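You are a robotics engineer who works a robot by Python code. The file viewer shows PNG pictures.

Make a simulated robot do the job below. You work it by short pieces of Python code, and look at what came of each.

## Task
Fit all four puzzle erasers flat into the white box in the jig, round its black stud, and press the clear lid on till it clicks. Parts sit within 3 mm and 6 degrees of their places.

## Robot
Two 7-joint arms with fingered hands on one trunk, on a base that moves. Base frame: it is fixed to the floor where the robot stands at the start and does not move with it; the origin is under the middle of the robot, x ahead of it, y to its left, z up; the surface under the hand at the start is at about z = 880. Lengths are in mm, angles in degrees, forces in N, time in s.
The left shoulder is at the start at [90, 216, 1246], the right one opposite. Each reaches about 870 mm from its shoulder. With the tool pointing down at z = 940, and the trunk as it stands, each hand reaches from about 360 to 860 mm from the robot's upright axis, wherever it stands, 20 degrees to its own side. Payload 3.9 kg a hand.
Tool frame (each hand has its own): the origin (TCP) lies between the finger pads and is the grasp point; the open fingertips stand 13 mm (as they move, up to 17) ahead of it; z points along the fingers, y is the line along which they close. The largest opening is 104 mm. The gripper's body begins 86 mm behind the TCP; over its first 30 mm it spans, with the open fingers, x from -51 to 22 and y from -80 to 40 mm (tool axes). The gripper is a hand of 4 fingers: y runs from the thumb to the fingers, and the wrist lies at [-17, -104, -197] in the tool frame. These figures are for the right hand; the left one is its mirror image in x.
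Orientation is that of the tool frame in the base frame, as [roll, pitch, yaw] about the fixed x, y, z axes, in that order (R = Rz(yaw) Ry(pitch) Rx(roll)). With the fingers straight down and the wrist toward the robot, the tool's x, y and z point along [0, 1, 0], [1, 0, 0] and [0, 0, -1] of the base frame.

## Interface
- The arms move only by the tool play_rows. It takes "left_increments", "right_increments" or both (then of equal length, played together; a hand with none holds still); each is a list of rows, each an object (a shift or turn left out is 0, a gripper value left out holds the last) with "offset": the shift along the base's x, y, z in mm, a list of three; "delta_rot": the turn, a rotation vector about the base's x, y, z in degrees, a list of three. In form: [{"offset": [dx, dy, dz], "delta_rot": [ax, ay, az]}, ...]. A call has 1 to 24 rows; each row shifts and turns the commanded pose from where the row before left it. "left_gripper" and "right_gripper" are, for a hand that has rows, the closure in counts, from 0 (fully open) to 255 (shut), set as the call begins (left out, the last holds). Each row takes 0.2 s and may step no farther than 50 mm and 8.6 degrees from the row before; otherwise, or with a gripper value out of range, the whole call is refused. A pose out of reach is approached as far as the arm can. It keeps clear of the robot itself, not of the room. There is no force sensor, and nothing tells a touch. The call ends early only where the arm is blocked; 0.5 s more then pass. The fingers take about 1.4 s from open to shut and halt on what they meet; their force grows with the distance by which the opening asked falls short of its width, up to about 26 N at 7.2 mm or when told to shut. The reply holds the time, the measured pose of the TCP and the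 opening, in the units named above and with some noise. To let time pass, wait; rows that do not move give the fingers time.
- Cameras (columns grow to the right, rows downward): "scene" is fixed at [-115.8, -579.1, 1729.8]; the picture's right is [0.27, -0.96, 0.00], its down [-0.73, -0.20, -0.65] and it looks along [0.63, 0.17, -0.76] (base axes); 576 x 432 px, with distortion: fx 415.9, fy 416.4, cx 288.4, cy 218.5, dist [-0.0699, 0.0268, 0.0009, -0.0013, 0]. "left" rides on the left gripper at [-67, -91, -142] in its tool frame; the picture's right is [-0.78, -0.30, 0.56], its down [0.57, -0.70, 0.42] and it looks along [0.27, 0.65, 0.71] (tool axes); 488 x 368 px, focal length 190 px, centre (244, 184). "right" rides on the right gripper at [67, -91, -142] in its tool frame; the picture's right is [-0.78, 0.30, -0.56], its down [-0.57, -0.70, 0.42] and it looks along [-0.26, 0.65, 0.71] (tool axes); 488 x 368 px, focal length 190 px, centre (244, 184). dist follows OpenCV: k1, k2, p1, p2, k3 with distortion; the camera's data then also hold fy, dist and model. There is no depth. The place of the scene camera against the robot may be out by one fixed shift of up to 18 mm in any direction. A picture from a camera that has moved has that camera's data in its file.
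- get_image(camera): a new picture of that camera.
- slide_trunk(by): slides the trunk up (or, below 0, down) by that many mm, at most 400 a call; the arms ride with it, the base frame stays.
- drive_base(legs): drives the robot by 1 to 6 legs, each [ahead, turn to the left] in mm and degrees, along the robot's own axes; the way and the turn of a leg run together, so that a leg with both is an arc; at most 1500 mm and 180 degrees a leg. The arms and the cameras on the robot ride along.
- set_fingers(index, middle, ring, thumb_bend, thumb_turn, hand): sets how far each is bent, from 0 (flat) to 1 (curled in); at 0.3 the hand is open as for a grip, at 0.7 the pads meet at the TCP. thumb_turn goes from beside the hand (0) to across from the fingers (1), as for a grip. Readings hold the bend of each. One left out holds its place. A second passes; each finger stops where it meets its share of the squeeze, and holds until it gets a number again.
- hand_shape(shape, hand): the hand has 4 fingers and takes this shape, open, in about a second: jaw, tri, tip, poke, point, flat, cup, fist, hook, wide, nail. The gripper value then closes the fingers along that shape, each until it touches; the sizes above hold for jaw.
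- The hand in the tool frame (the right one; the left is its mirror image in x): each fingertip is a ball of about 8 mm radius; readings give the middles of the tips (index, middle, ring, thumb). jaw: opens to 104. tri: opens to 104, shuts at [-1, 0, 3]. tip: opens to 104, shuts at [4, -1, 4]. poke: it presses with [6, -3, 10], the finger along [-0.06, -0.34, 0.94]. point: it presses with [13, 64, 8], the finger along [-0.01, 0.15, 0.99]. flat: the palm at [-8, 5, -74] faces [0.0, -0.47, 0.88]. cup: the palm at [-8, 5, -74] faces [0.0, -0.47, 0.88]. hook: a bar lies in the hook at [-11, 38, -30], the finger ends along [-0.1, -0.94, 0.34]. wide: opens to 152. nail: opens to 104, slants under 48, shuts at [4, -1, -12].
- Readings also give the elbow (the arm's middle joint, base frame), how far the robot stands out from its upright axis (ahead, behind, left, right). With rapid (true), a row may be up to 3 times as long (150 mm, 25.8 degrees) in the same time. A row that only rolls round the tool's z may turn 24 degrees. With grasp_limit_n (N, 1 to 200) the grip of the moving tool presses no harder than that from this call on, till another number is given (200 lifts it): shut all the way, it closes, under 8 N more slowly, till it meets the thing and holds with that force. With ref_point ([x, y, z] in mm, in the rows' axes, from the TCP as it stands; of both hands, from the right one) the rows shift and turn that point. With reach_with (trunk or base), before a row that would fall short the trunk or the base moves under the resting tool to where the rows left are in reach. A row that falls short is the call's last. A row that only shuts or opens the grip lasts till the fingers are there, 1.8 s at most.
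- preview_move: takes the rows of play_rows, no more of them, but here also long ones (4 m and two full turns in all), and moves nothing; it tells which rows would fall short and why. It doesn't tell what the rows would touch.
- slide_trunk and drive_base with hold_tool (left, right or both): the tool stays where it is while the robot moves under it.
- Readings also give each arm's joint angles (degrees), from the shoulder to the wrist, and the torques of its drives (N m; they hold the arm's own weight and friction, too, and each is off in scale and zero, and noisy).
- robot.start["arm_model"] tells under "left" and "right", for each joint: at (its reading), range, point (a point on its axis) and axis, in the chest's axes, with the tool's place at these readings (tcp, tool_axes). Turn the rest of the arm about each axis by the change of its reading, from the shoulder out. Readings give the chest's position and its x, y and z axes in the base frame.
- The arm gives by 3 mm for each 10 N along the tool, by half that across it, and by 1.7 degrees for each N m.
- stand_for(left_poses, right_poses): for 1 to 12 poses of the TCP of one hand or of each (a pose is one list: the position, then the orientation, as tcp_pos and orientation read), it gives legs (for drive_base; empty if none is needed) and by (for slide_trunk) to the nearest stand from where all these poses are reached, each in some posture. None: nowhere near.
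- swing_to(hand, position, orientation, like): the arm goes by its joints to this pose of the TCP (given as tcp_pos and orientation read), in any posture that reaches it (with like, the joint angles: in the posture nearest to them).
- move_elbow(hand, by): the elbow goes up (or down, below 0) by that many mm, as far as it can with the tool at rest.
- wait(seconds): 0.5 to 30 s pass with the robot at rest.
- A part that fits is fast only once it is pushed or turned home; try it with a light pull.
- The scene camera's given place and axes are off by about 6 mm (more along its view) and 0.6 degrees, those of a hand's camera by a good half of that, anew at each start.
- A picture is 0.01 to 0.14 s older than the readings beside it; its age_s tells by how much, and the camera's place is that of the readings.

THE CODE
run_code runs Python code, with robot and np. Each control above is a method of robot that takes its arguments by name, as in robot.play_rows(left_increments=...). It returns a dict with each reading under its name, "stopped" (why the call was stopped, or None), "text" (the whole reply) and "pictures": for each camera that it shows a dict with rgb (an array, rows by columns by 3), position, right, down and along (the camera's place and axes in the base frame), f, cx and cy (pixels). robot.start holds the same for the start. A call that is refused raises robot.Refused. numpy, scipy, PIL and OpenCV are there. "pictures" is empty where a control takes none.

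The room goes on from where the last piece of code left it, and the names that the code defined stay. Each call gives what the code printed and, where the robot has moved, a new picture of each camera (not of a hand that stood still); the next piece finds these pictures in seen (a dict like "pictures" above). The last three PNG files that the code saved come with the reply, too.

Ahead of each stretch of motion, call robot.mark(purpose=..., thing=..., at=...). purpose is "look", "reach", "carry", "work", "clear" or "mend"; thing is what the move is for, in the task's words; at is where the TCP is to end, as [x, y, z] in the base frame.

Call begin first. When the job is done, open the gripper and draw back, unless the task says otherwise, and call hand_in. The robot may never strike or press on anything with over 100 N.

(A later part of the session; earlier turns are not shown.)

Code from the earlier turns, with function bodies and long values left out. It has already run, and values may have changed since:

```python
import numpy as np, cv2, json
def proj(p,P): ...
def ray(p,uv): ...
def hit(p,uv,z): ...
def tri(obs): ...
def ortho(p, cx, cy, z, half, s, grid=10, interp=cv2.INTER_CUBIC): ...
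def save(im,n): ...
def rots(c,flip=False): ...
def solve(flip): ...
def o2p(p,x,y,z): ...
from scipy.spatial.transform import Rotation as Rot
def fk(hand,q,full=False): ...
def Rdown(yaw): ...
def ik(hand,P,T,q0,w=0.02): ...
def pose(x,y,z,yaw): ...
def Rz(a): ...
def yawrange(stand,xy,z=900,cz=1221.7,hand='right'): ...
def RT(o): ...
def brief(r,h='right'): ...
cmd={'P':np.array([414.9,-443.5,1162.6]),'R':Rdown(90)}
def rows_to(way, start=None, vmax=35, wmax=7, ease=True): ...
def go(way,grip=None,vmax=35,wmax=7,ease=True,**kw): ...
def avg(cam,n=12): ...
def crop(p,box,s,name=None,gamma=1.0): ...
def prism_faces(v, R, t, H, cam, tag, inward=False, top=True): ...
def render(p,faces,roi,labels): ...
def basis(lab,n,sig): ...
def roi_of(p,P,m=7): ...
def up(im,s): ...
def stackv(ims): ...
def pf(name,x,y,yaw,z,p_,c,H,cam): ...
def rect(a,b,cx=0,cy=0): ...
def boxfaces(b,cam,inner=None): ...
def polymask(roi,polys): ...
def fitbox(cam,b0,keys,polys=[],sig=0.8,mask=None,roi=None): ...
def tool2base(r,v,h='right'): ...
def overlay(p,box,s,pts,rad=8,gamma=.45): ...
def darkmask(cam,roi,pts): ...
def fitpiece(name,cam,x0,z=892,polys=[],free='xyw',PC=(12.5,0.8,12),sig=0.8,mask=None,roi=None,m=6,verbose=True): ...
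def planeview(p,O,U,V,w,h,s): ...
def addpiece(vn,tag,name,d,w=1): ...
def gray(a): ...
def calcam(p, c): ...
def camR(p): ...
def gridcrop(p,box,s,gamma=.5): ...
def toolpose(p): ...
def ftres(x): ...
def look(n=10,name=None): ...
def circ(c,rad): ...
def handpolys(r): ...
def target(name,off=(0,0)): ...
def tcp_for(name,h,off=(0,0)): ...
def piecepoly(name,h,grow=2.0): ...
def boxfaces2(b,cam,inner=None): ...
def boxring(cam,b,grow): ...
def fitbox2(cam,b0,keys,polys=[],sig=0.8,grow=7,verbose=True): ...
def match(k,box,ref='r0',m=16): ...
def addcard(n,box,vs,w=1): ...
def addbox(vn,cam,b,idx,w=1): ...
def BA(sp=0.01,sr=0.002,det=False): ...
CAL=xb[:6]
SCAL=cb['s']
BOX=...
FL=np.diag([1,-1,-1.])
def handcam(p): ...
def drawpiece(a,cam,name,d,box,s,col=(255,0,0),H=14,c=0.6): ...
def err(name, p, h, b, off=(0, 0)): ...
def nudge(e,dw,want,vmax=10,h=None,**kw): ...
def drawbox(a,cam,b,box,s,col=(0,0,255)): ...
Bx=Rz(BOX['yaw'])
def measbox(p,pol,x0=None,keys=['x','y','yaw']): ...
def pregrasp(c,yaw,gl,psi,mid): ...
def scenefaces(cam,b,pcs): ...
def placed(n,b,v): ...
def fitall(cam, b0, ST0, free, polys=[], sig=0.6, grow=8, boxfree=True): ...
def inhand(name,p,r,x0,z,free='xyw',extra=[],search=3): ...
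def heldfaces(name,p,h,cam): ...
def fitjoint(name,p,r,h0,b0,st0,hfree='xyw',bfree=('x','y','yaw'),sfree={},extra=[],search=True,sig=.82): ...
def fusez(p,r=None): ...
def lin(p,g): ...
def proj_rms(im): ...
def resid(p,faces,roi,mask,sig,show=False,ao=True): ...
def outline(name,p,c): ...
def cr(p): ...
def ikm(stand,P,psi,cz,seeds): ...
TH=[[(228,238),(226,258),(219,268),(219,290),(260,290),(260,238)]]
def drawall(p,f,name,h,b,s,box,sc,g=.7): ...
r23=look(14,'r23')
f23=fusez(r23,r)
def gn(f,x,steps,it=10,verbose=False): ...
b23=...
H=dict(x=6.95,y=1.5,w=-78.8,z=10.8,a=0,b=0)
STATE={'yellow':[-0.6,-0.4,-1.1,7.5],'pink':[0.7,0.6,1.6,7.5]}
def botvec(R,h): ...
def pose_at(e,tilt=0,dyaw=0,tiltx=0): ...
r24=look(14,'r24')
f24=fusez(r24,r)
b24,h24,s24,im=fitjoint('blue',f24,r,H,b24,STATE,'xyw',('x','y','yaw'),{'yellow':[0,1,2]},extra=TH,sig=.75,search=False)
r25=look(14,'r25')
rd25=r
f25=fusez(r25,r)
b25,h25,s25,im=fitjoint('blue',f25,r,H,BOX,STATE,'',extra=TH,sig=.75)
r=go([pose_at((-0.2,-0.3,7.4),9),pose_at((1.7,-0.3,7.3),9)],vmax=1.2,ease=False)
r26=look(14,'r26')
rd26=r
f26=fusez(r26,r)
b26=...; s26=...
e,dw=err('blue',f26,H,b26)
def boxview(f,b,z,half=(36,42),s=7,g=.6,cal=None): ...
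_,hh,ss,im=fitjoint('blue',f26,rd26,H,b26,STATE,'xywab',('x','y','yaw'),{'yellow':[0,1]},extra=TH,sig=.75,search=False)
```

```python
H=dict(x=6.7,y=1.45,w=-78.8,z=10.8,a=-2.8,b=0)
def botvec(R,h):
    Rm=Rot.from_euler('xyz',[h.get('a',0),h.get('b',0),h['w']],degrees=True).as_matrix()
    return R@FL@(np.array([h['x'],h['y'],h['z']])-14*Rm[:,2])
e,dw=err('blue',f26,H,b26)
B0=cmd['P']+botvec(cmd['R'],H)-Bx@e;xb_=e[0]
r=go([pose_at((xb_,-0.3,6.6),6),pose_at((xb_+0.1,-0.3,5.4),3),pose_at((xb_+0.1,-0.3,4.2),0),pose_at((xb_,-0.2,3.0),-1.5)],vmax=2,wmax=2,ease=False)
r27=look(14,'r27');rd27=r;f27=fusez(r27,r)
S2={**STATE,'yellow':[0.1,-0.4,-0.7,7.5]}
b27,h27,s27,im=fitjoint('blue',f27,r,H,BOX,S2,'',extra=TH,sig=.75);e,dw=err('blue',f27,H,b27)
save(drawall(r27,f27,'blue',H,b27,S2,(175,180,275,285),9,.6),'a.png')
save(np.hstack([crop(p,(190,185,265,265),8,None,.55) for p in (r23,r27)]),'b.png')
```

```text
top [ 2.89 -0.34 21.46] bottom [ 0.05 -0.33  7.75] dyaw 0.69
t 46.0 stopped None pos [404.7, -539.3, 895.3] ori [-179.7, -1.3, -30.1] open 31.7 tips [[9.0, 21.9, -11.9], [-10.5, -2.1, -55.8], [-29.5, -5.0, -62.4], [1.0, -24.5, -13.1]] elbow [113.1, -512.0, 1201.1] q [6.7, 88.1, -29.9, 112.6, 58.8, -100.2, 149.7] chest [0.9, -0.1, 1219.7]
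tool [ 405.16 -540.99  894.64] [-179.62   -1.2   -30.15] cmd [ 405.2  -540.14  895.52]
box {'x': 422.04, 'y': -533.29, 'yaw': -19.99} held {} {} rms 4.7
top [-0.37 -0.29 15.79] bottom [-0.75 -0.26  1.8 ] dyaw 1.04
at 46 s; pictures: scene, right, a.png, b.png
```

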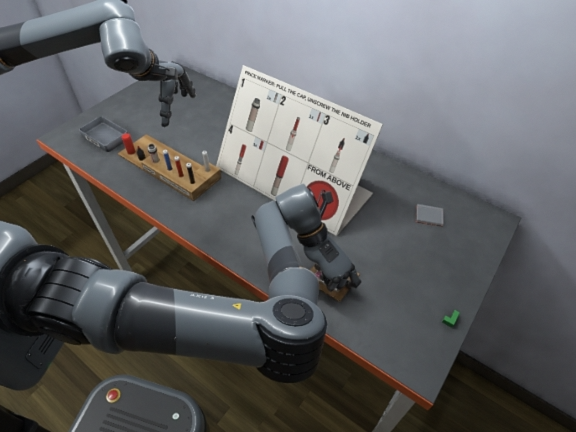

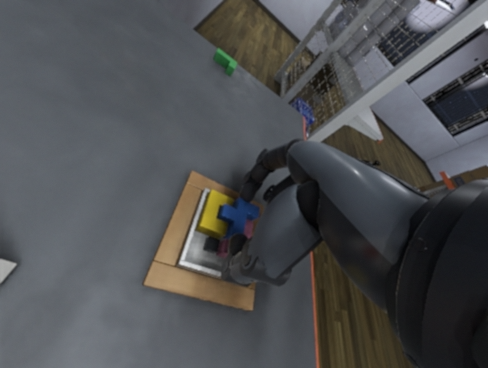

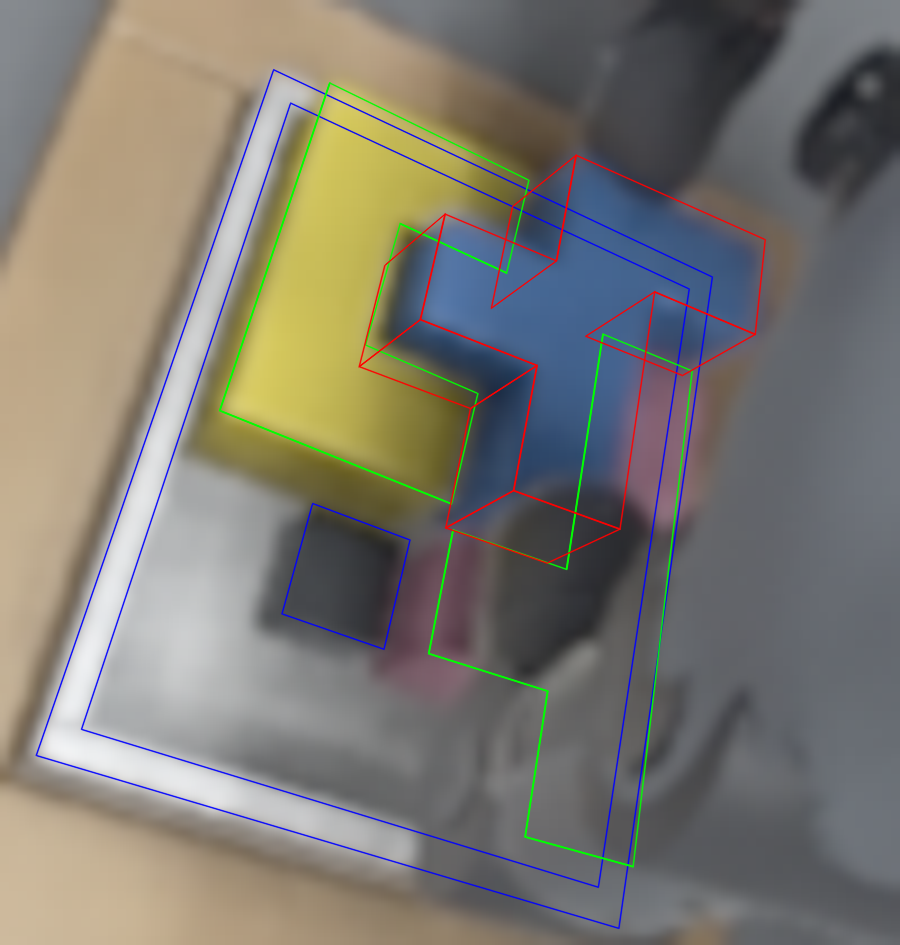

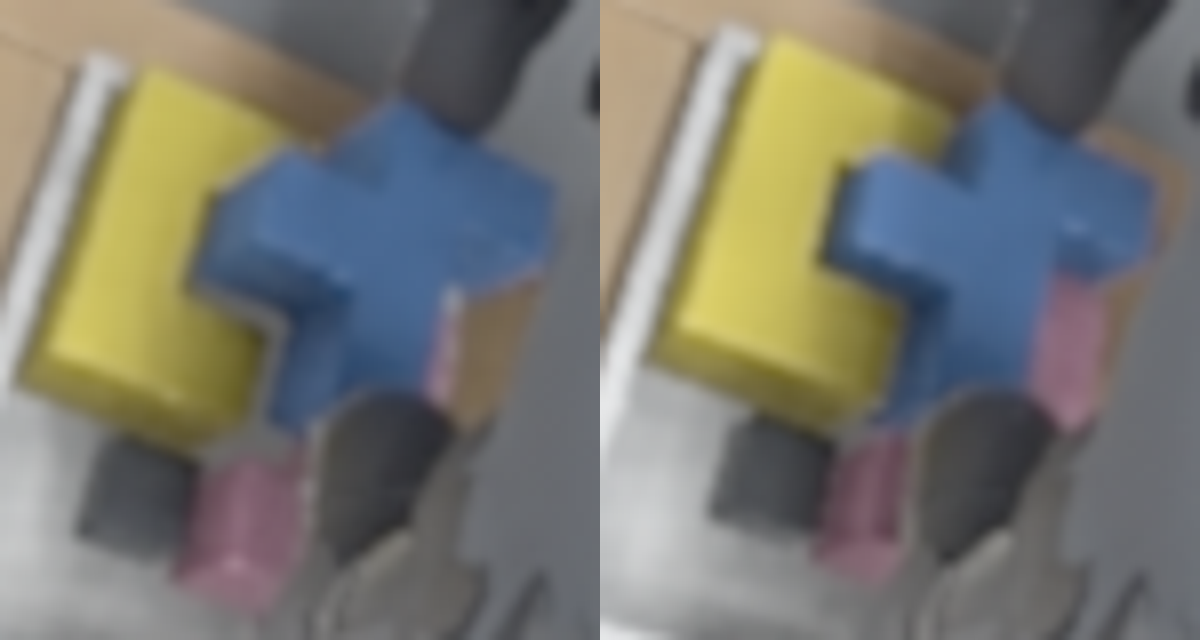

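```python
r=go([(cmd['P']+Bx@[0.8,0.1,0],cmd['R'])])
robot.mark(purpose='clear',thing='blue eraser',at=[float(v) for v in cmd['P']])
r=robot.play_rows(right_increments=[{'offset':[0,0,0]}],right_gripper=155);brief(r)
r28=look(14,'r28');rd28=r;f28=fusez(r28,r)
save(np.hstack([crop(p,(180,180,270,280),7,None,.6) for p in (r27,r28)]),'b.png')
```

```text
t 46.2 stopped None pos [404.9, -539.4, 895.1] ori [-179.7, -1.2, -30.1] open 31.7 tips [[9.0, 21.9, -11.9], [-10.5, -2.1, -55.8], [-29.5, -5.0, -62.4], [1.0, -24.5, -13.1]] elbow [113.1, -512.0, 1201.1] q [6.7, 88.1, -29.9, 112.5, 58.8, -100.2, 149.7] chest [1.2, -0.2, 1219.7]
t 47.3 stopped None pos [404.8, -539.4, 895.3] ori [-179.7, -1.2, -30.1] open 39.8 tips [[10.7, 26.1, -10.5], [-10.5, -2.1, -55.8], [-29.5, -5.0, -62.4], [1.5, -30.4, -12.8]] elbow [113.1, -512.0, 1201.1] q [6.7, 88.1, -29.9, 112.5, 58.8, -100.2, 149.6] chest [1.1, -0.1, 1219.7]
tool [ 405.2  -541.09  894.62] [-179.62   -1.12  -30.16] cmd [ 405.98 -540.32  895.52]
at 47 s; pictures: scene, right, b.png
```

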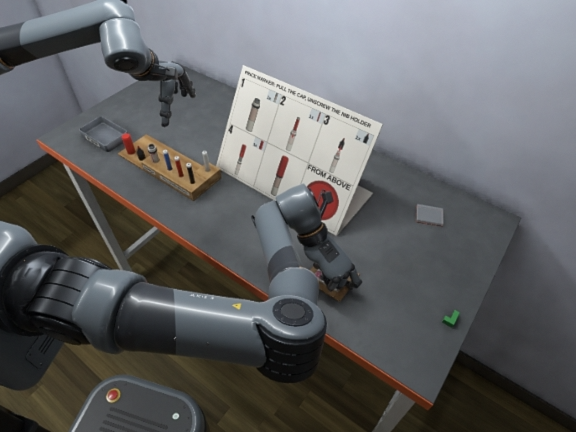

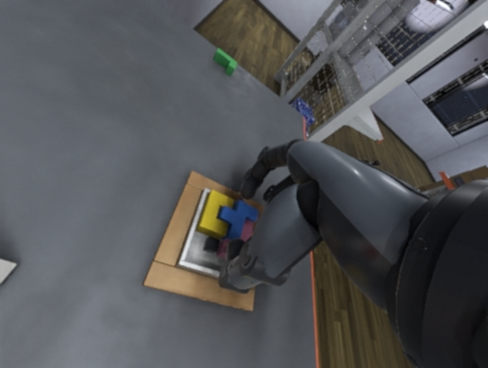

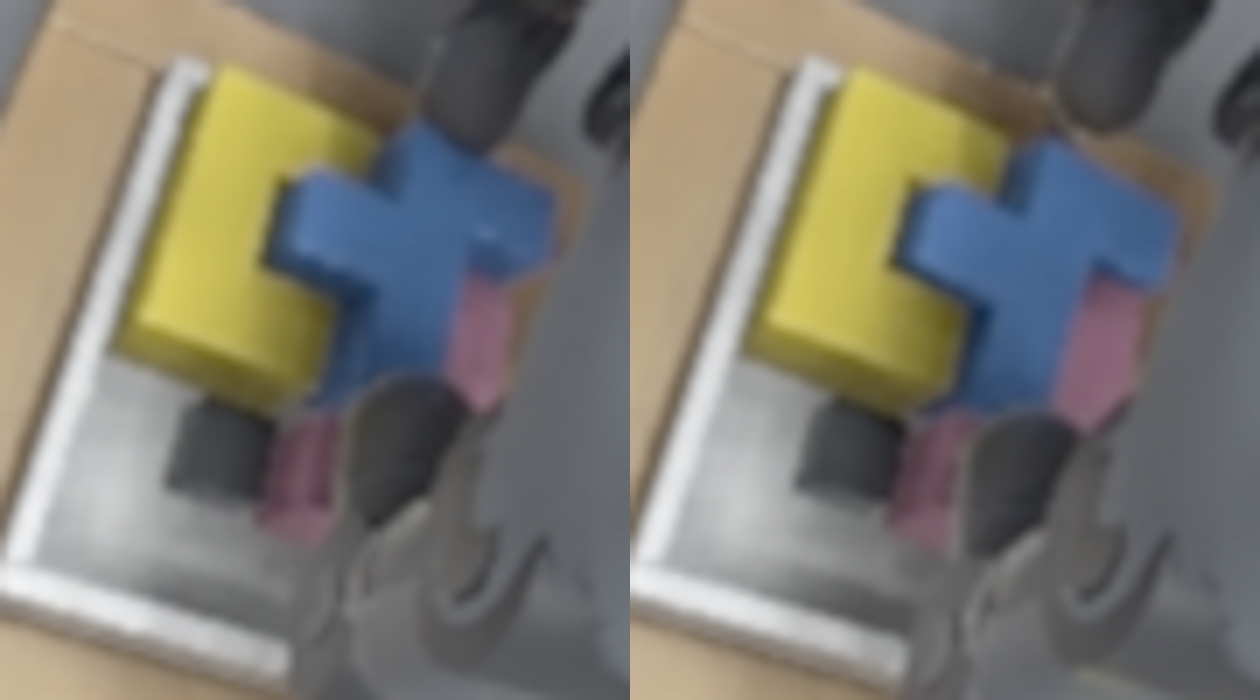

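```python
TH2=[[(228,242),(226,262),(219,272),(219,290),(260,290),(260,242)]]
def scenefaces(cam,b,pcs):
    c=np.asarray(cam['position']);RR=lambda d:Rot.from_euler('xyz',[d.get('a',0),d.get('b',0),d['w']],degrees=True).as_matrix()
    order=sorted(pcs.items(),key=lambda kv:-np.hypot(kv[1]['x']-c[0],kv[1]['y']-c[1]))
    mk=lambda n,d,Hh:prism_faces(outline(n,12.5,.6),RR(d),np.array([d['x'],d['y'],d['z']]),Hh,c,n)
    low=[f for n,d in order for f in mk(n,d,14) if not f[0].endswith('top')]
    base=boxfaces(b,cam,low)
    upf=[f for n,d in order for f in mk(n,d,max(d['z']-b['z'],.1))]
    F=base+[f for f in upf if not f[0].endswith('top')]+[f for f in upf if f[0].endswith('top')]
    for n,d in order:
        if d['z']-b['z']>8.5: F+=mk(n,d,d['z']-b['z']-7.5)
    return F
S3={'yellow':[0.1,-0.4,-0.7,7.5],'pink':[0,0.6,1,7.5],'blue':[-0.3,-0.3,0.8,11.5,0,0]}
b28,_,s28,im=fitjoint(None,f28,rd28,{},b27,S3,'',('x','y','yaw'),{'yellow':[0,1,2],'pink':[0,1],'blue':[2,3,4,5]},extra=TH2,sig=.75,search=False)
b28,_,s28b,im2=fitjoint(None,f28,rd28,{},b28,s28,'',('x','y','yaw'),{'blue':[0,1,2,3,4,5]},extra=TH2,sig=.75,search=False)
save(stackv([up(im,4),up(im2,4)]),'b.png')
save(np.hstack([boxview(f27,b27,7.5,s=8),boxview(f28,b28,7.5,s=8)]),'a.png')
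sc6=avg('scene',16);crop(sc6,(300,245,365,305),14,'c.png',.6)
```

```text
box {'x': 422.11, 'y': -533.3, 'yaw': -19.9} held {} {'yellow': [-0.42, -0.59, -0.66, 7.5, 0.0, 0.0], 'pink': [-0.33, -2.64, 1.0, 7.5, 0.0, 0.0], 'blue': [-0.3, -0.3, 4.02, 11.77, 7.57, -8.48]} rms 4.0
box {'x': 422.12, 'y': -533.31, 'yaw': -19.89} held {} {'blue': [-1.03, 0.23, 0.94, 11.1, 6.86, -7.99]} rms 3.98
at 47 s; pictures: b.png, a.png, c.png
```

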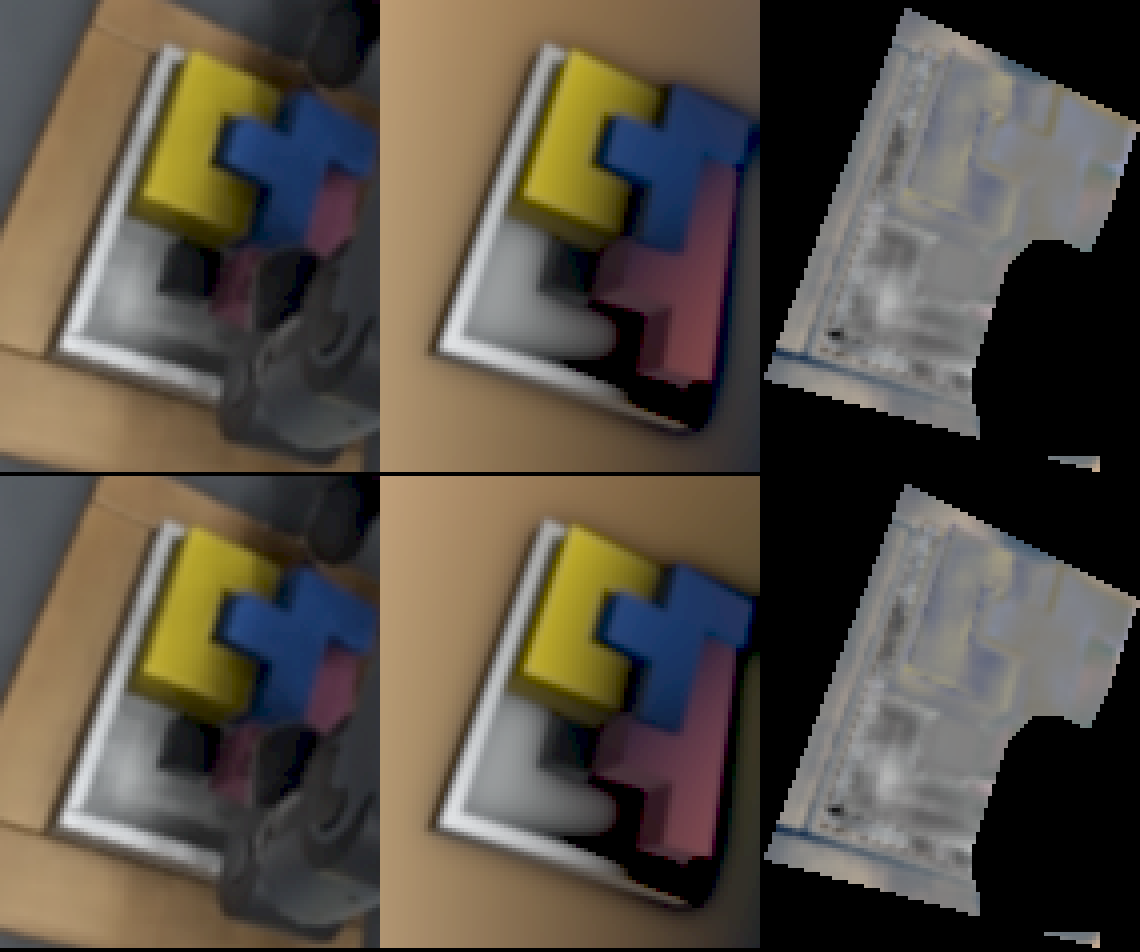

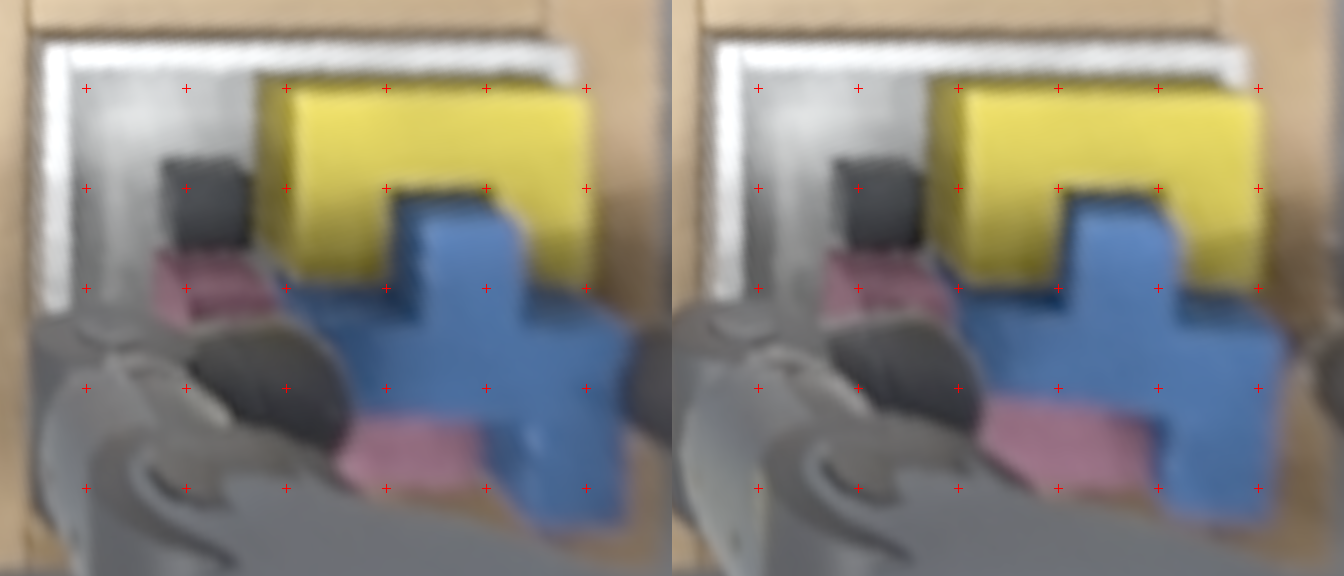

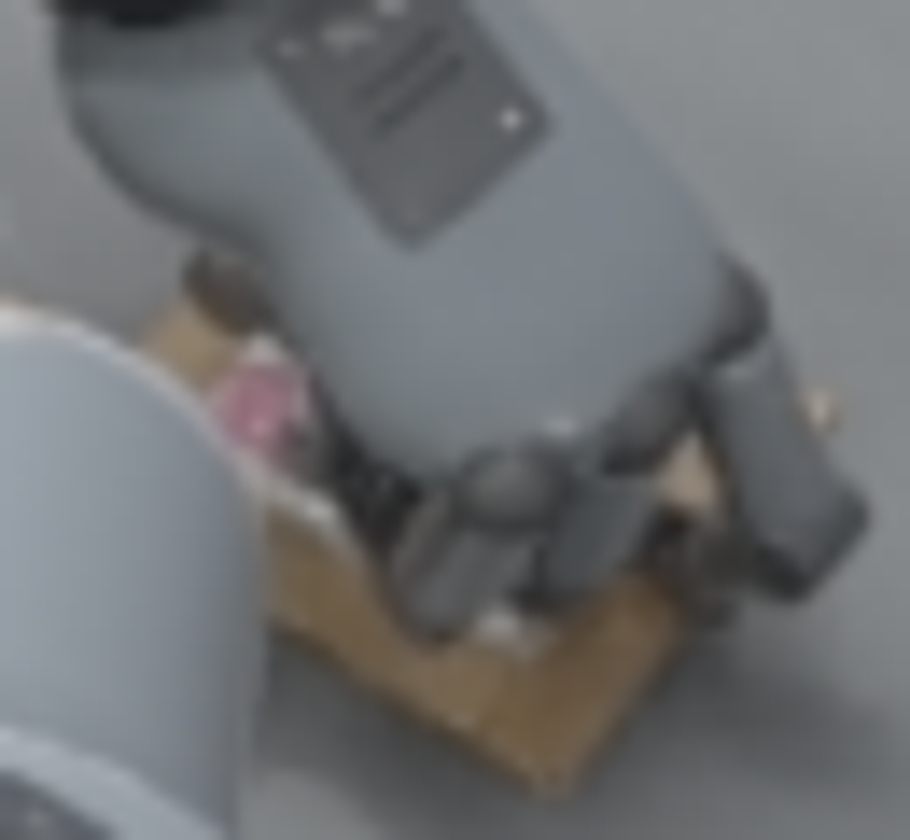

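```python
P,T=toolpose(f28);OFF=cmd['P']-P   # command minus seen pose
def boxpt(b,x,y,z): return Rz(b['yaw'])@[x,y,0]+[b['x'],b['y'],z]
Rl=Rdown(-30.2);tipI=np.array([10.0,24.0,0])
def at_tip(x,y,ztcp,b=b28): 
    Q=boxpt(b,x,y,0)-Rl@tipI+OFF*[1,1,0];Q[2]=ztcp;return (Q,Rl)
print(Rz(-b28['yaw'])@(P+T@tipI-[b28['x'],b28['y'],0]))
robot.mark(purpose='mend',thing='blue eraser',at=[float(v) for v in at_tip(-7.5,-21,895)[0]])
way=[(cmd['P']+[0,0,8],Rl),at_tip(-7.5,-24,903),at_tip(-7.5,-24,900),at_tip(-7.3,-21.5,898.3)]
rows=rows_to(way[:2],vmax=6,ease=False)+rows_to(way[2:],start=way[1],vmax=1.6,ease=False)
r=robot.play_rows(right_increments=rows);cmd['P'],cmd['R']=way[-1];brief(r)
r29=look(14,'r29');rd29=r;f29=fusez(r29,r)
save(np.hstack([crop(p,(180,165,275,280),7,None,.6) for p in (r28,r29)]),'b.png')
```

```text
[ -7.70439452 -38.46275654 895.17945409]
t 49.1 stopped None pos [411.9, -525.8, 898.5] ori [-180.0, 0.0, -30.1] open 40.1 tips [[9.5, 26.4, -11.0], [-11.3, -3.9, -45.9], [-30.2, -7.4, -54.1], [1.1, -29.5, -12.6]] elbow [120.2, -510.0, 1187.8] q [10.1, 85.3, -31.0, 112.3, 58.6, -104.3, 149.7] chest [1.2, -0.2, 1219.7]
tool [ 412.37 -525.74  899.01] [179.98  -0.02 -30.22] cmd [ 412.15 -524.51  898.3 ]
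at 49 s; pictures: scene, right, b.png
```

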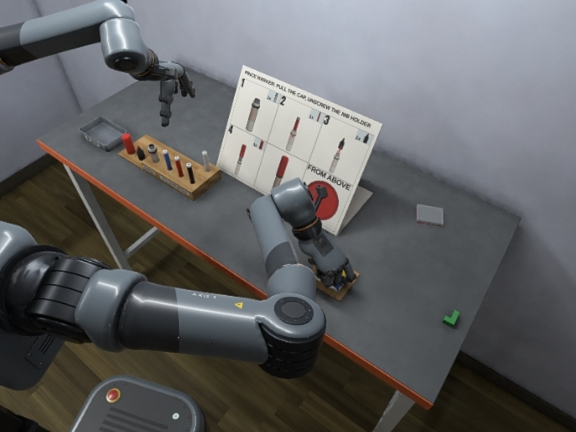

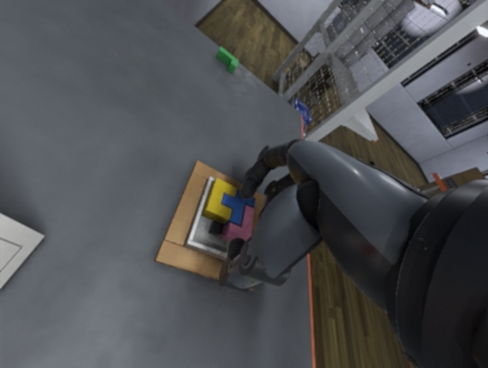

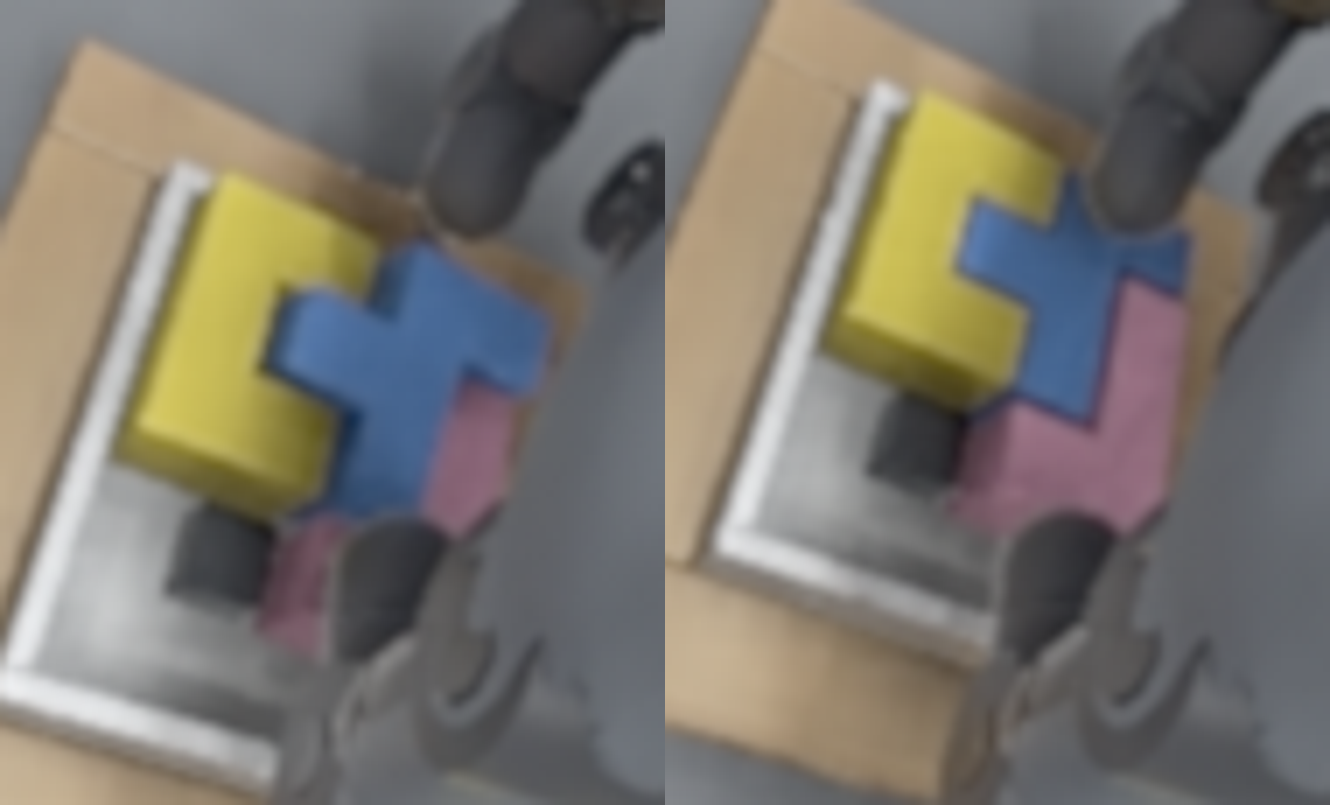

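```python
S3={'yellow':[-0.3,-0.4,-0.5,7.5],'pink':[0,0.6,1,7.5],'blue':[-0.3,-0.3,0.3,7.5]}
b29,_,s29,im=fitjoint(None,f29,rd29,{},BOX,S3,'',('x','y','yaw'),{},extra=TH2,sig=.75)
b29,_,s29,im=fitjoint(None,f29,rd29,{},b29,S3,'',('x','y','yaw'),{'yellow':[0,1,2],'pink':[0,1,2],'blue':[0,1,2]},extra=TH2,sig=.75,search=False)
save(boxview(f29,b29,7.5,s=11),'a.png');save(up(im,4),'b.png')
# green: bar runs along local x at local y=-6.25; centre of mass at (-3.1,-3.1)
psi=-18.17+90-9.5;xy=pregrasp((390,-811.5),-18.17,(0,-5.5),psi,(5.2,-1.3));print(xy,psi)
way=[(cmd['P']+[0,0,15],cmd['R']),((405,-620,930),Rdown(5)),((xy[0]+2,xy[1]+20,925),Rdown(psi-3)),((*xy,912),Rdown(psi))]
way2=[((*xy,883),Rdown(psi)),((*xy,915),Rdown(psi)),((400,-700,935),Rdown(130)),((425,-580,935),Rdown(200)),((432,-510,912),Rdown(240)),((432,-510,894),Rdown(240))]
print(robot.preview_move(right_increments=rows_to(way+way2,vmax=150,wmax=25,ease=False))['text'])
```

```text
box {'x': 421.89, 'y': -533.08, 'yaw': -20.02} held {} {} rms 3.44
box {'x': 421.95, 'y': -533.07, 'yaw': -19.89} held {} {'yellow': [-0.58, -0.68, -1.09, 7.5, 0.0, 0.0], 'pink': [-0.51, 0.76, -1.98, 7.5, 0.0, 0.0], 'blue': [0.26, -1.35, 1.51, 7.5, 0.0, 0.0]} rms 3.28
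[ 387.02145424 -821.93474879] 62.33
every row is in reach
right fingertips at the last pose, as now bent (base frame): [[404.0, -505.0, 906.0], [441.0, -503.0, 941.0], [453.0, -488.0, 949.0], [457.0, -525.0, 908.0]]
at 49 s; pictures: scene, a.png, b.png
```

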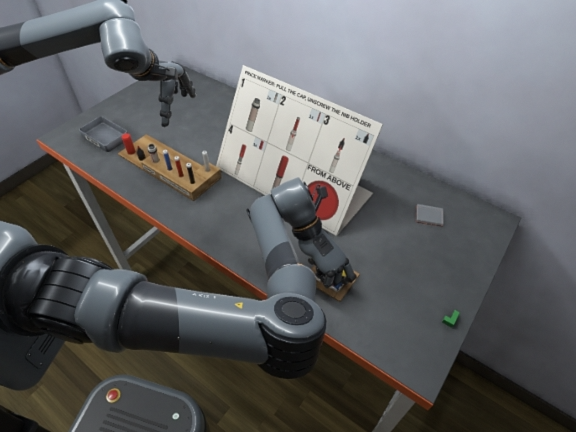

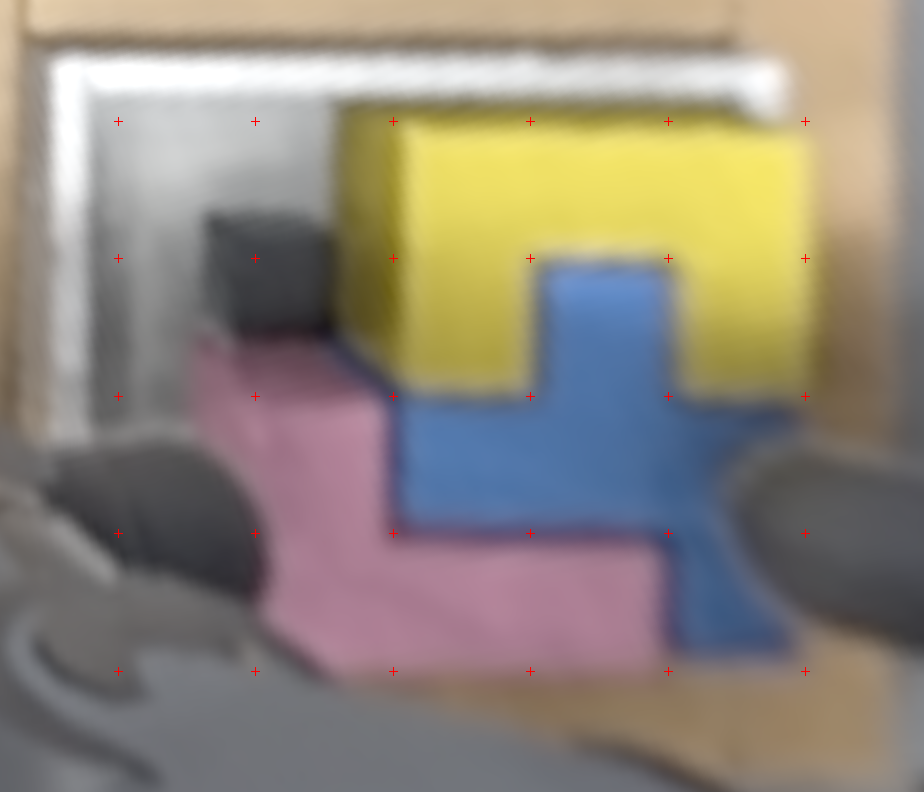

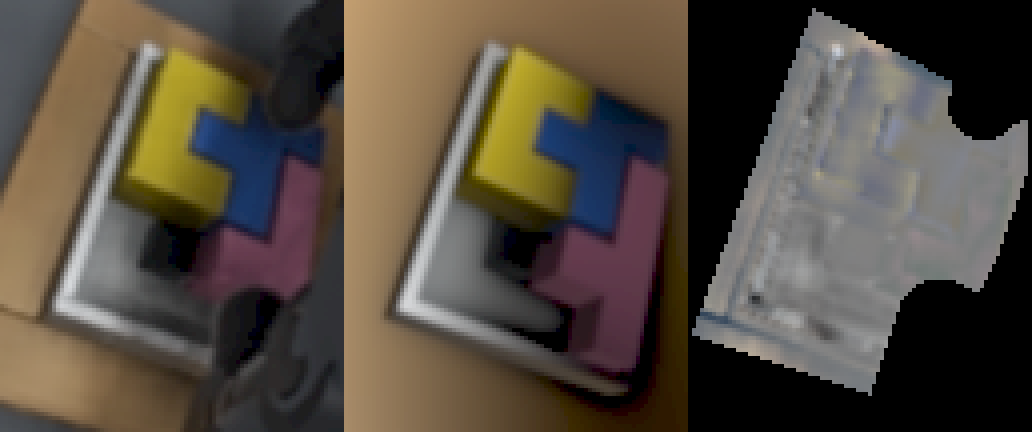

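```python
STATE={'yellow':[-0.55,-0.6,-1,7.5],'pink':[-0.5,0.55,-1.7,7.5],'blue':[0,-0.9,0.5,7.5]}
robot.mark(purpose='reach',thing='green eraser',at=[float(xy[0]),float(xy[1]),883.2])
r=go(way,grip=138,wmax=7.5)
r30=look(12,'r30');rd30=r;f30=fusez(r30,r)
d,im=fitpiece('green',calcam(f30,CAL),(390,-811.5,-18.2),z=894,polys=handpolys(r),PC=(12.5,.5,14));save(up(im,5),'b.png')
print(pregrasp((d['x'],d['y']),d['w'],(0,-5.5),psi,(5.2,-1.3)))
sc7=avg('scene',20);crop(sc7,(300,245,365,305),14,'a.png',.7)
```

```text
t 52.7 stopped None pos [386.4, -823.6, 912.1] ori [-179.9, -0.1, 62.3] open 47.7 tips [[10.1, 30.7, -11.4], [-11.3, -3.9, -45.9], [-30.2, -7.4, -54.1], [1.2, -32.0, -13.0]] elbow [99.5, -510.7, 1217.3] q [0.4, 91.9, -24.6, 52.6, 119.6, -36.7, -20.5] chest [0.4, -0.1, 1220.7]
tool [ 386.68 -825.41  911.87] [-179.9    -0.05   62.11] cmd [ 387.02 -821.93  912.  ]
green {'x': 388.44, 'y': -812.43, 'w': -18.5} rms 0.89
[ 385.42814969 -822.85844734]
at 53 s; pictures: scene, right, b.png, a.png
```

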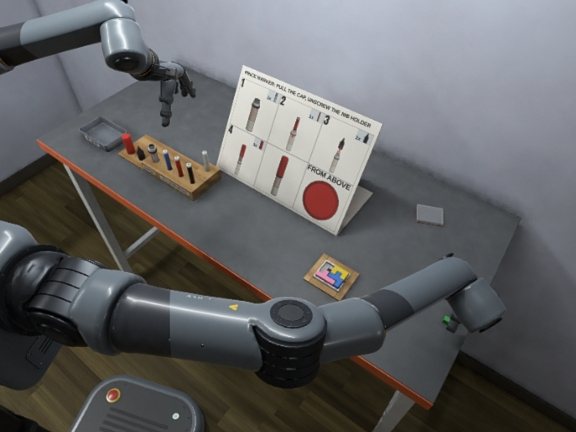

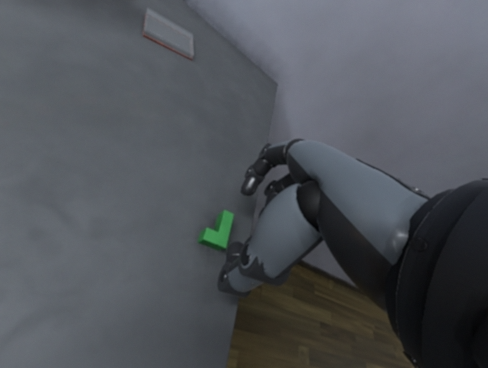

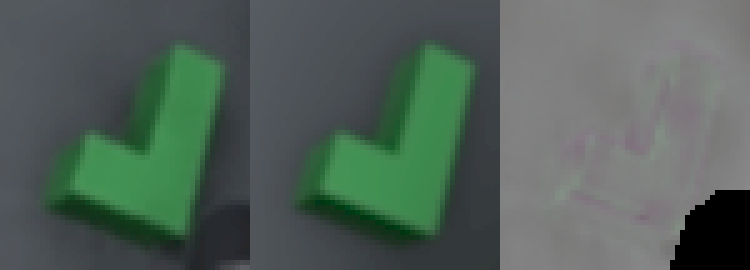

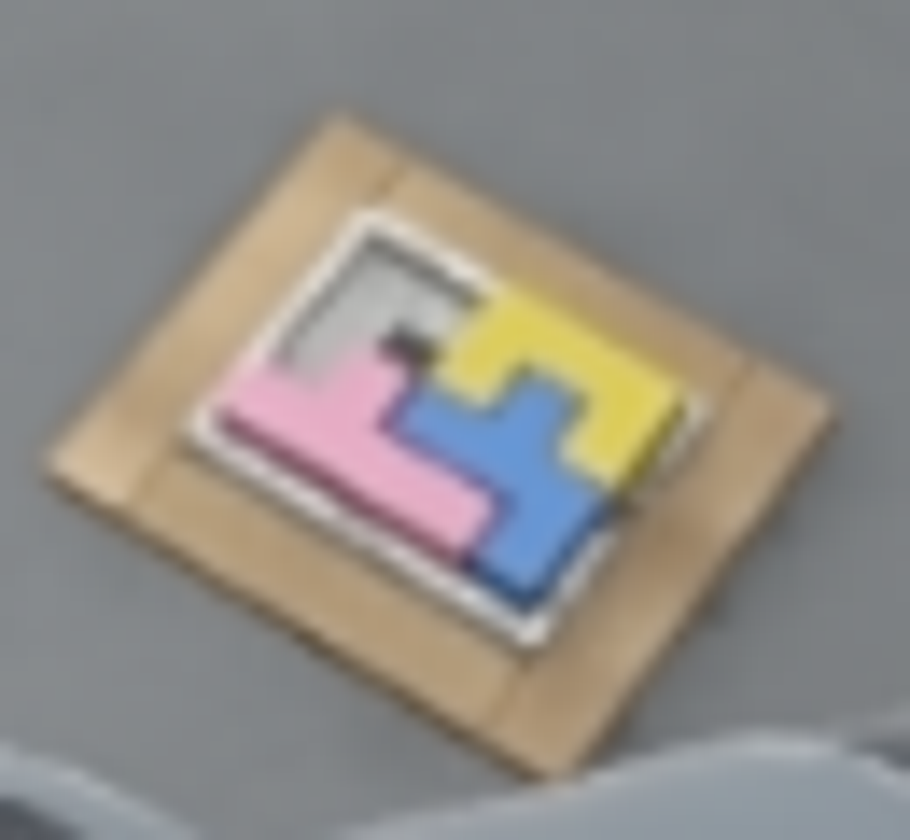

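```python
print(fitall(calcam(sc7,SCAL),{**BOX,'x':424.2,'y':-532.7},STATE,{'yellow':[0,1,2],'pink':[0,1,2],'blue':[0,1,2]},sig=.55)[1])
r=go([(np.array([cmd['P'][0]-1.4,cmd['P'][1]+1.8,883.6]),Rdown(62.0))],vmax=12)
r31=look(10,'r31');rd31=r
h31,im=inhand('green',r31,r,(10.6,0.4,-80.5),10.5,search=2)
d,_=inhand('green',r31,r,(h31['x'],h31['y'],h31['w']),10.5,'xywz',search=0)
print('pinch point in hand',(Rz(h31['w'])@[0,-5.5,0]+[h31['x'],h31['y'],0]).round(2));save(up(im,5),'b.png')
```

```text
box [ 423.22 -533.47  -19.75] {'yellow': [-0.13, -0.31, -0.77, 7.5, 0.0, 0.0], 'pink': [-0.28, 0.83, -0.64, 7.5, 0.0, 0.0], 'blue': [0.23, -0.24, -0.62, 7.5, 0.0, 0.0]} rms 4.86
{'yellow': [np.float64(-0.13214144588509583), np.float64(-0.3081969053069726), np.float64(-0.7653741517790058), 7.5, 0, 0], 'pink': [np.float64(-0.2824267686656068), np.float64(0.8262904763011909), np.float64(-0.6410869981764791), 7.5, 0, 0], 'blue': [np.float64(0.23156887217233982), np.float64(-0.24162969992916833), np.float64(-0.6203928203194122), 7.5, 0, 0]}
t 54.1 stopped None pos [384.8, -821.0, 884.4] ori [-179.9, 0.2, 62.2] open 47.7 tips [[10.1, 30.7, -11.4], [-11.3, -3.9, -45.9], [-30.2, -7.4, -54.1], [1.2, -32.0, -13.0]] elbow [100.7, -510.3, 1196.9] q [1.7, 88.2, -25.4, 51.0, 117.0, -35.0, -21.0] chest [0.3, -0.0, 1220.7]
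tool [ 385.62 -822.02  883.87] [-179.85    0.18   62.16] cmd [ 385.62 -820.13  883.6 ]
green {'x': 10.15, 'y': 2.78, 'w': -81.04} rms 0.89
green {'x': 10.16, 'y': 2.76, 'w': -80.96, 'z': 10.5} rms 0.91
pinch point in hand [4.72 1.92 0.  ]
at 54 s; pictures: scene, right, b.png
```

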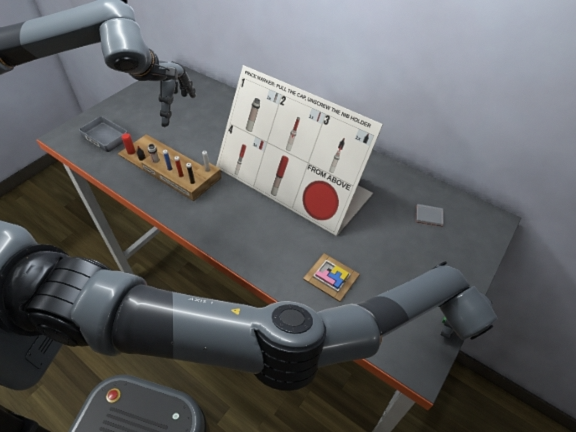

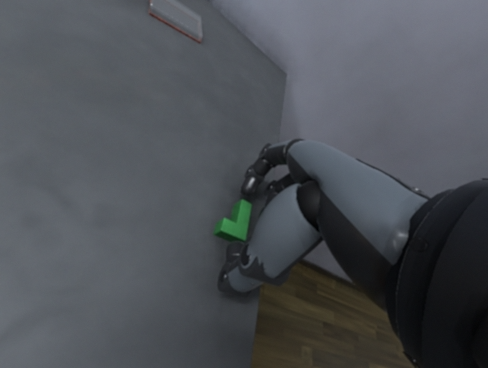

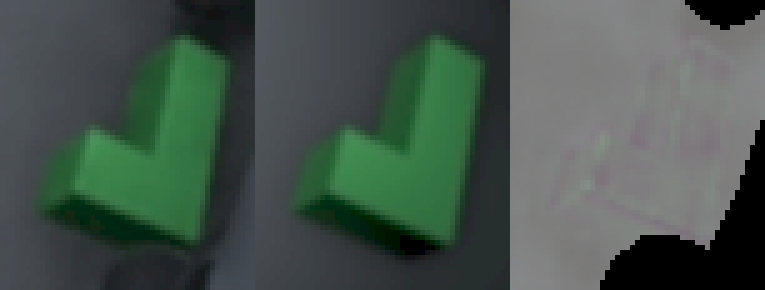

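```python
r=robot.play_rows(right_increments=[{'offset':[0,0,0]}],right_gripper=255,grasp_limit_n=5);brief(r)
r32=look(10,'r32');rd32=r
h32,im=inhand('green',r32,r,(10.2,2.3,-80.5),10.4,search=2)
d,_=inhand('green',r32,r,(h32['x'],h32['y'],h32['w']),10.4,'xywzab',search=0)
robot.mark(purpose='carry',thing='green eraser',at=[438,-508,894])
r=go([(cmd['P']+[0,0,32],cmd['R'])],vmax=8,ease=False)
r33=look(12);rd33=r
h33,im2=inhand('green',r33,r,(h32['x'],h32['y'],h32['w']),10.2,search=1)
d,_=inhand('green',r33,r,(h33['x'],h33['y'],h33['w']),10.2,'xywzab',search=0)
save(stackv([up(im,5),up(im2,5)]),'b.png')
save(np.hstack([drawpiece(crop(p,(200,185,270,255),9,None,.7).copy(),handcam(p),'green',h32,(200,185),9) for p in (r32,r33)]),'a.png')
```

```text
t 55.4 stopped None pos [384.8, -821.0, 884.5] ori [-179.9, 0.2, 62.2] open 33.0 tips [[9.5, 21.9, -11.6], [-10.4, -4.0, -49.0], [-29.3, -7.5, -56.6], [0.1, -25.9, -13.0]] elbow [100.7, -510.3, 1196.9] q [1.7, 88.2, -25.4, 51.0, 117.0, -35.0, -20.9] chest [0.2, -0.0, 1220.7]
tool [ 385.66 -822.    883.97] [-179.87    0.15   62.15] cmd [ 385.62 -820.13  883.6 ]
green {'x': 9.94, 'y': 2.27, 'w': -79.54} rms 0.9
green {'x': 10.28, 'y': 2.29, 'w': -78.78, 'z': 10.92, 'a': -2.02, 'b': -0.75} rms 0.82
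t 56.6 stopped None pos [386.8, -821.9, 916.8] ori [-179.9, 0.2, 62.2] open 32.1 tips [[9.5, 21.9, -11.6], [-11.4, -2.5, -54.1], [-30.1, -5.8, -63.3], [-0.2, -25.2, -12.7]] elbow [97.9, -512.2, 1223.4] q [-1.5, 93.0, -23.5, 54.2, 119.5, -36.1, -19.2] chest [0.1, 0.2, 1220.7]
tool [ 385.67 -823.06  917.67] [-179.99    0.25   62.13] cmd [ 385.62 -820.13  915.6 ]
green {'x': 9.95, 'y': 2.06, 'w': -78.81} rms 1.18
green {'x': 10.18, 'y': 2.06, 'w': -78.62, 'z': 10.4, 'a': -1.75, 'b': -0.32} rms 1.14
at 57 s; pictures: scene, right, b.png, a.png
```

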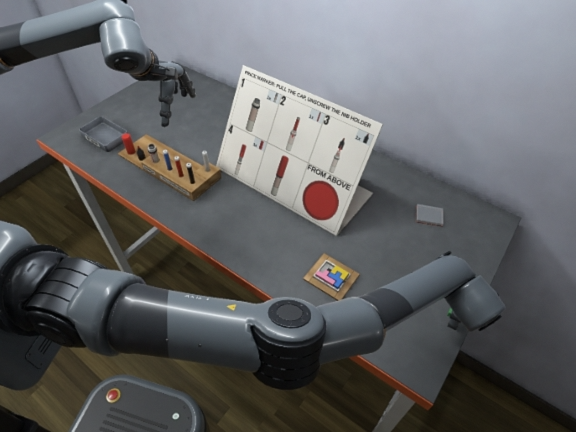

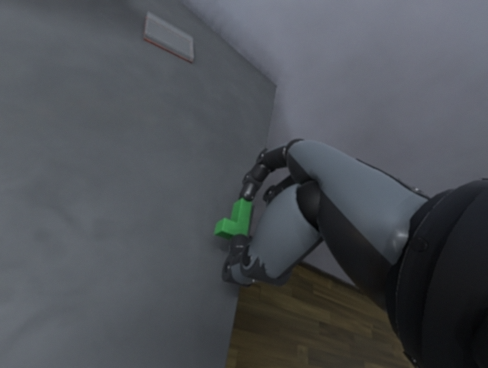

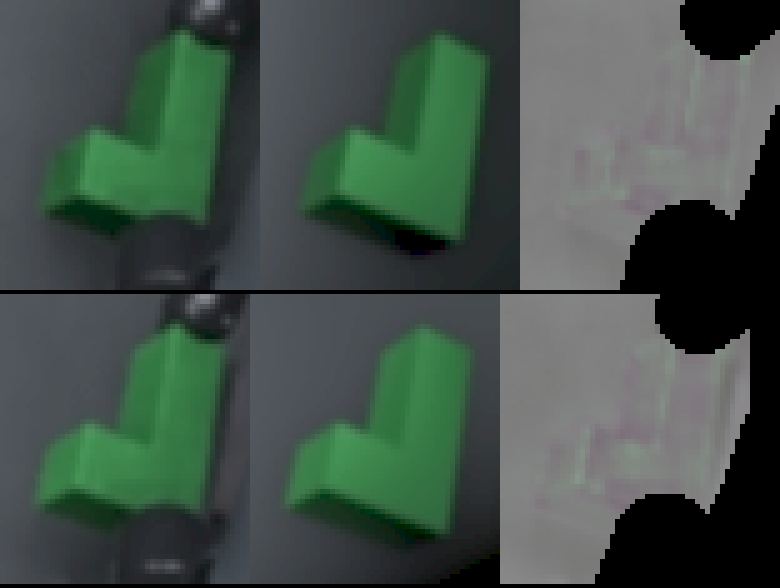

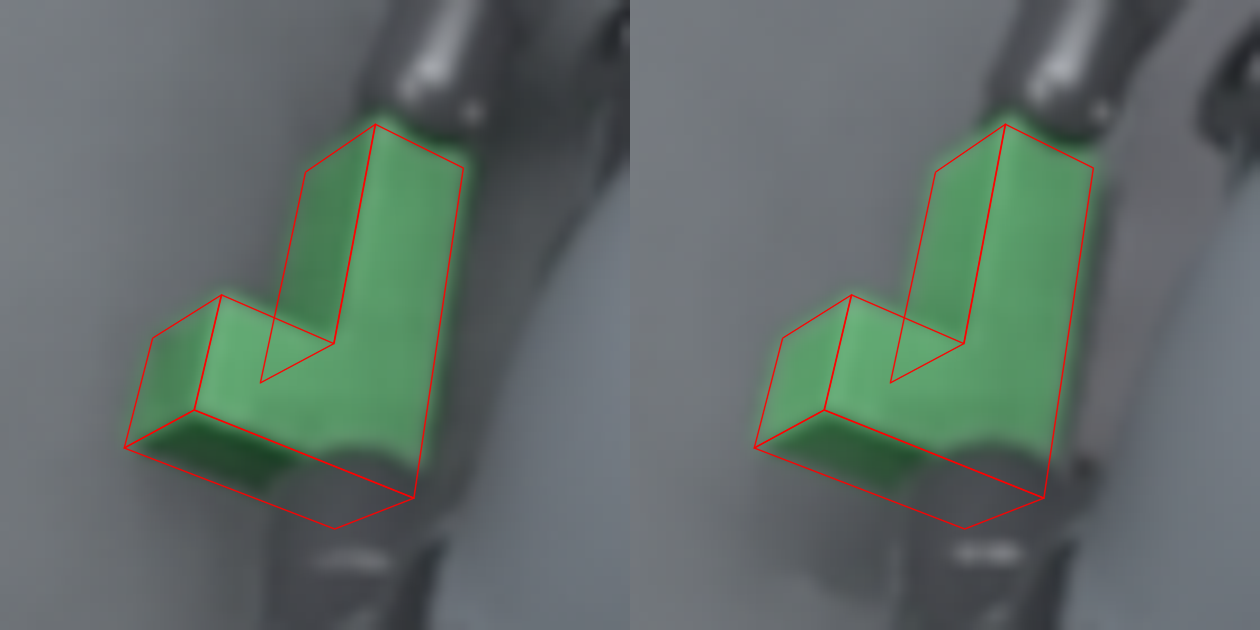

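```python
H=dict(x=10.05,y=2.05,w=-78.8,z=10.3,a=0,b=0)
BOX.update(x=422.9,y=-533.0,yaw=-19.9)
xy,psi=tcp_for('green',H,(0.1,0.3));print(xy,psi)
way=[((392,-730,935),Rdown(115)),((410,-620,935),Rdown(180)),((xy[0]-3,xy[1]-10,924),Rdown(psi-5)),((*xy,911),Rdown(psi))]
pv_=robot.preview_move(right_increments=rows_to(way+[((*xy,892),Rdown(psi))],vmax=100,wmax=20));print(pv_['text'])
if 'every row is in reach' in pv_['text']:
    rows=rows_to(way,wmax=8.4);print(len(rows))
    r=go(way,wmax=8.4)
    r34=look(14,'r34');rd34=r;f34=fusez(r34,r)
    crop(r34,(170,150,290,280),7,'a.png',.7)
```

```text
[ 438.79087247 -507.5845438 ] 238.89999999999998
every row is in reach
right fingertips at the last pose, as now bent (base frame): [[415.0, -504.0, 905.0], [447.0, -500.0, 948.0], [459.0, -485.0, 956.0], [460.0, -521.0, 906.0]]
23
t 61.7 stopped None pos [438.6, -506.0, 911.9] ori [179.9, 0.1, -120.9] open 32.1 tips [[9.5, 21.9, -11.6], [-11.4, -2.5, -54.1], [-30.7, -5.3, -63.0], [2.0, -24.9, -12.6]] elbow [196.5, -488.3, 1184.4] q [36.3, 76.5, -41.4, 75.6, 105.9, -111.8, -142.1] chest [-0.9, -1.0, 1222.3]
tool [ 438.03 -509.28  912.24] [ 179.81   -0.05 -120.92] cmd [ 438.79 -507.58  911.  ]
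at 62 s; pictures: scene, right, a.png
```

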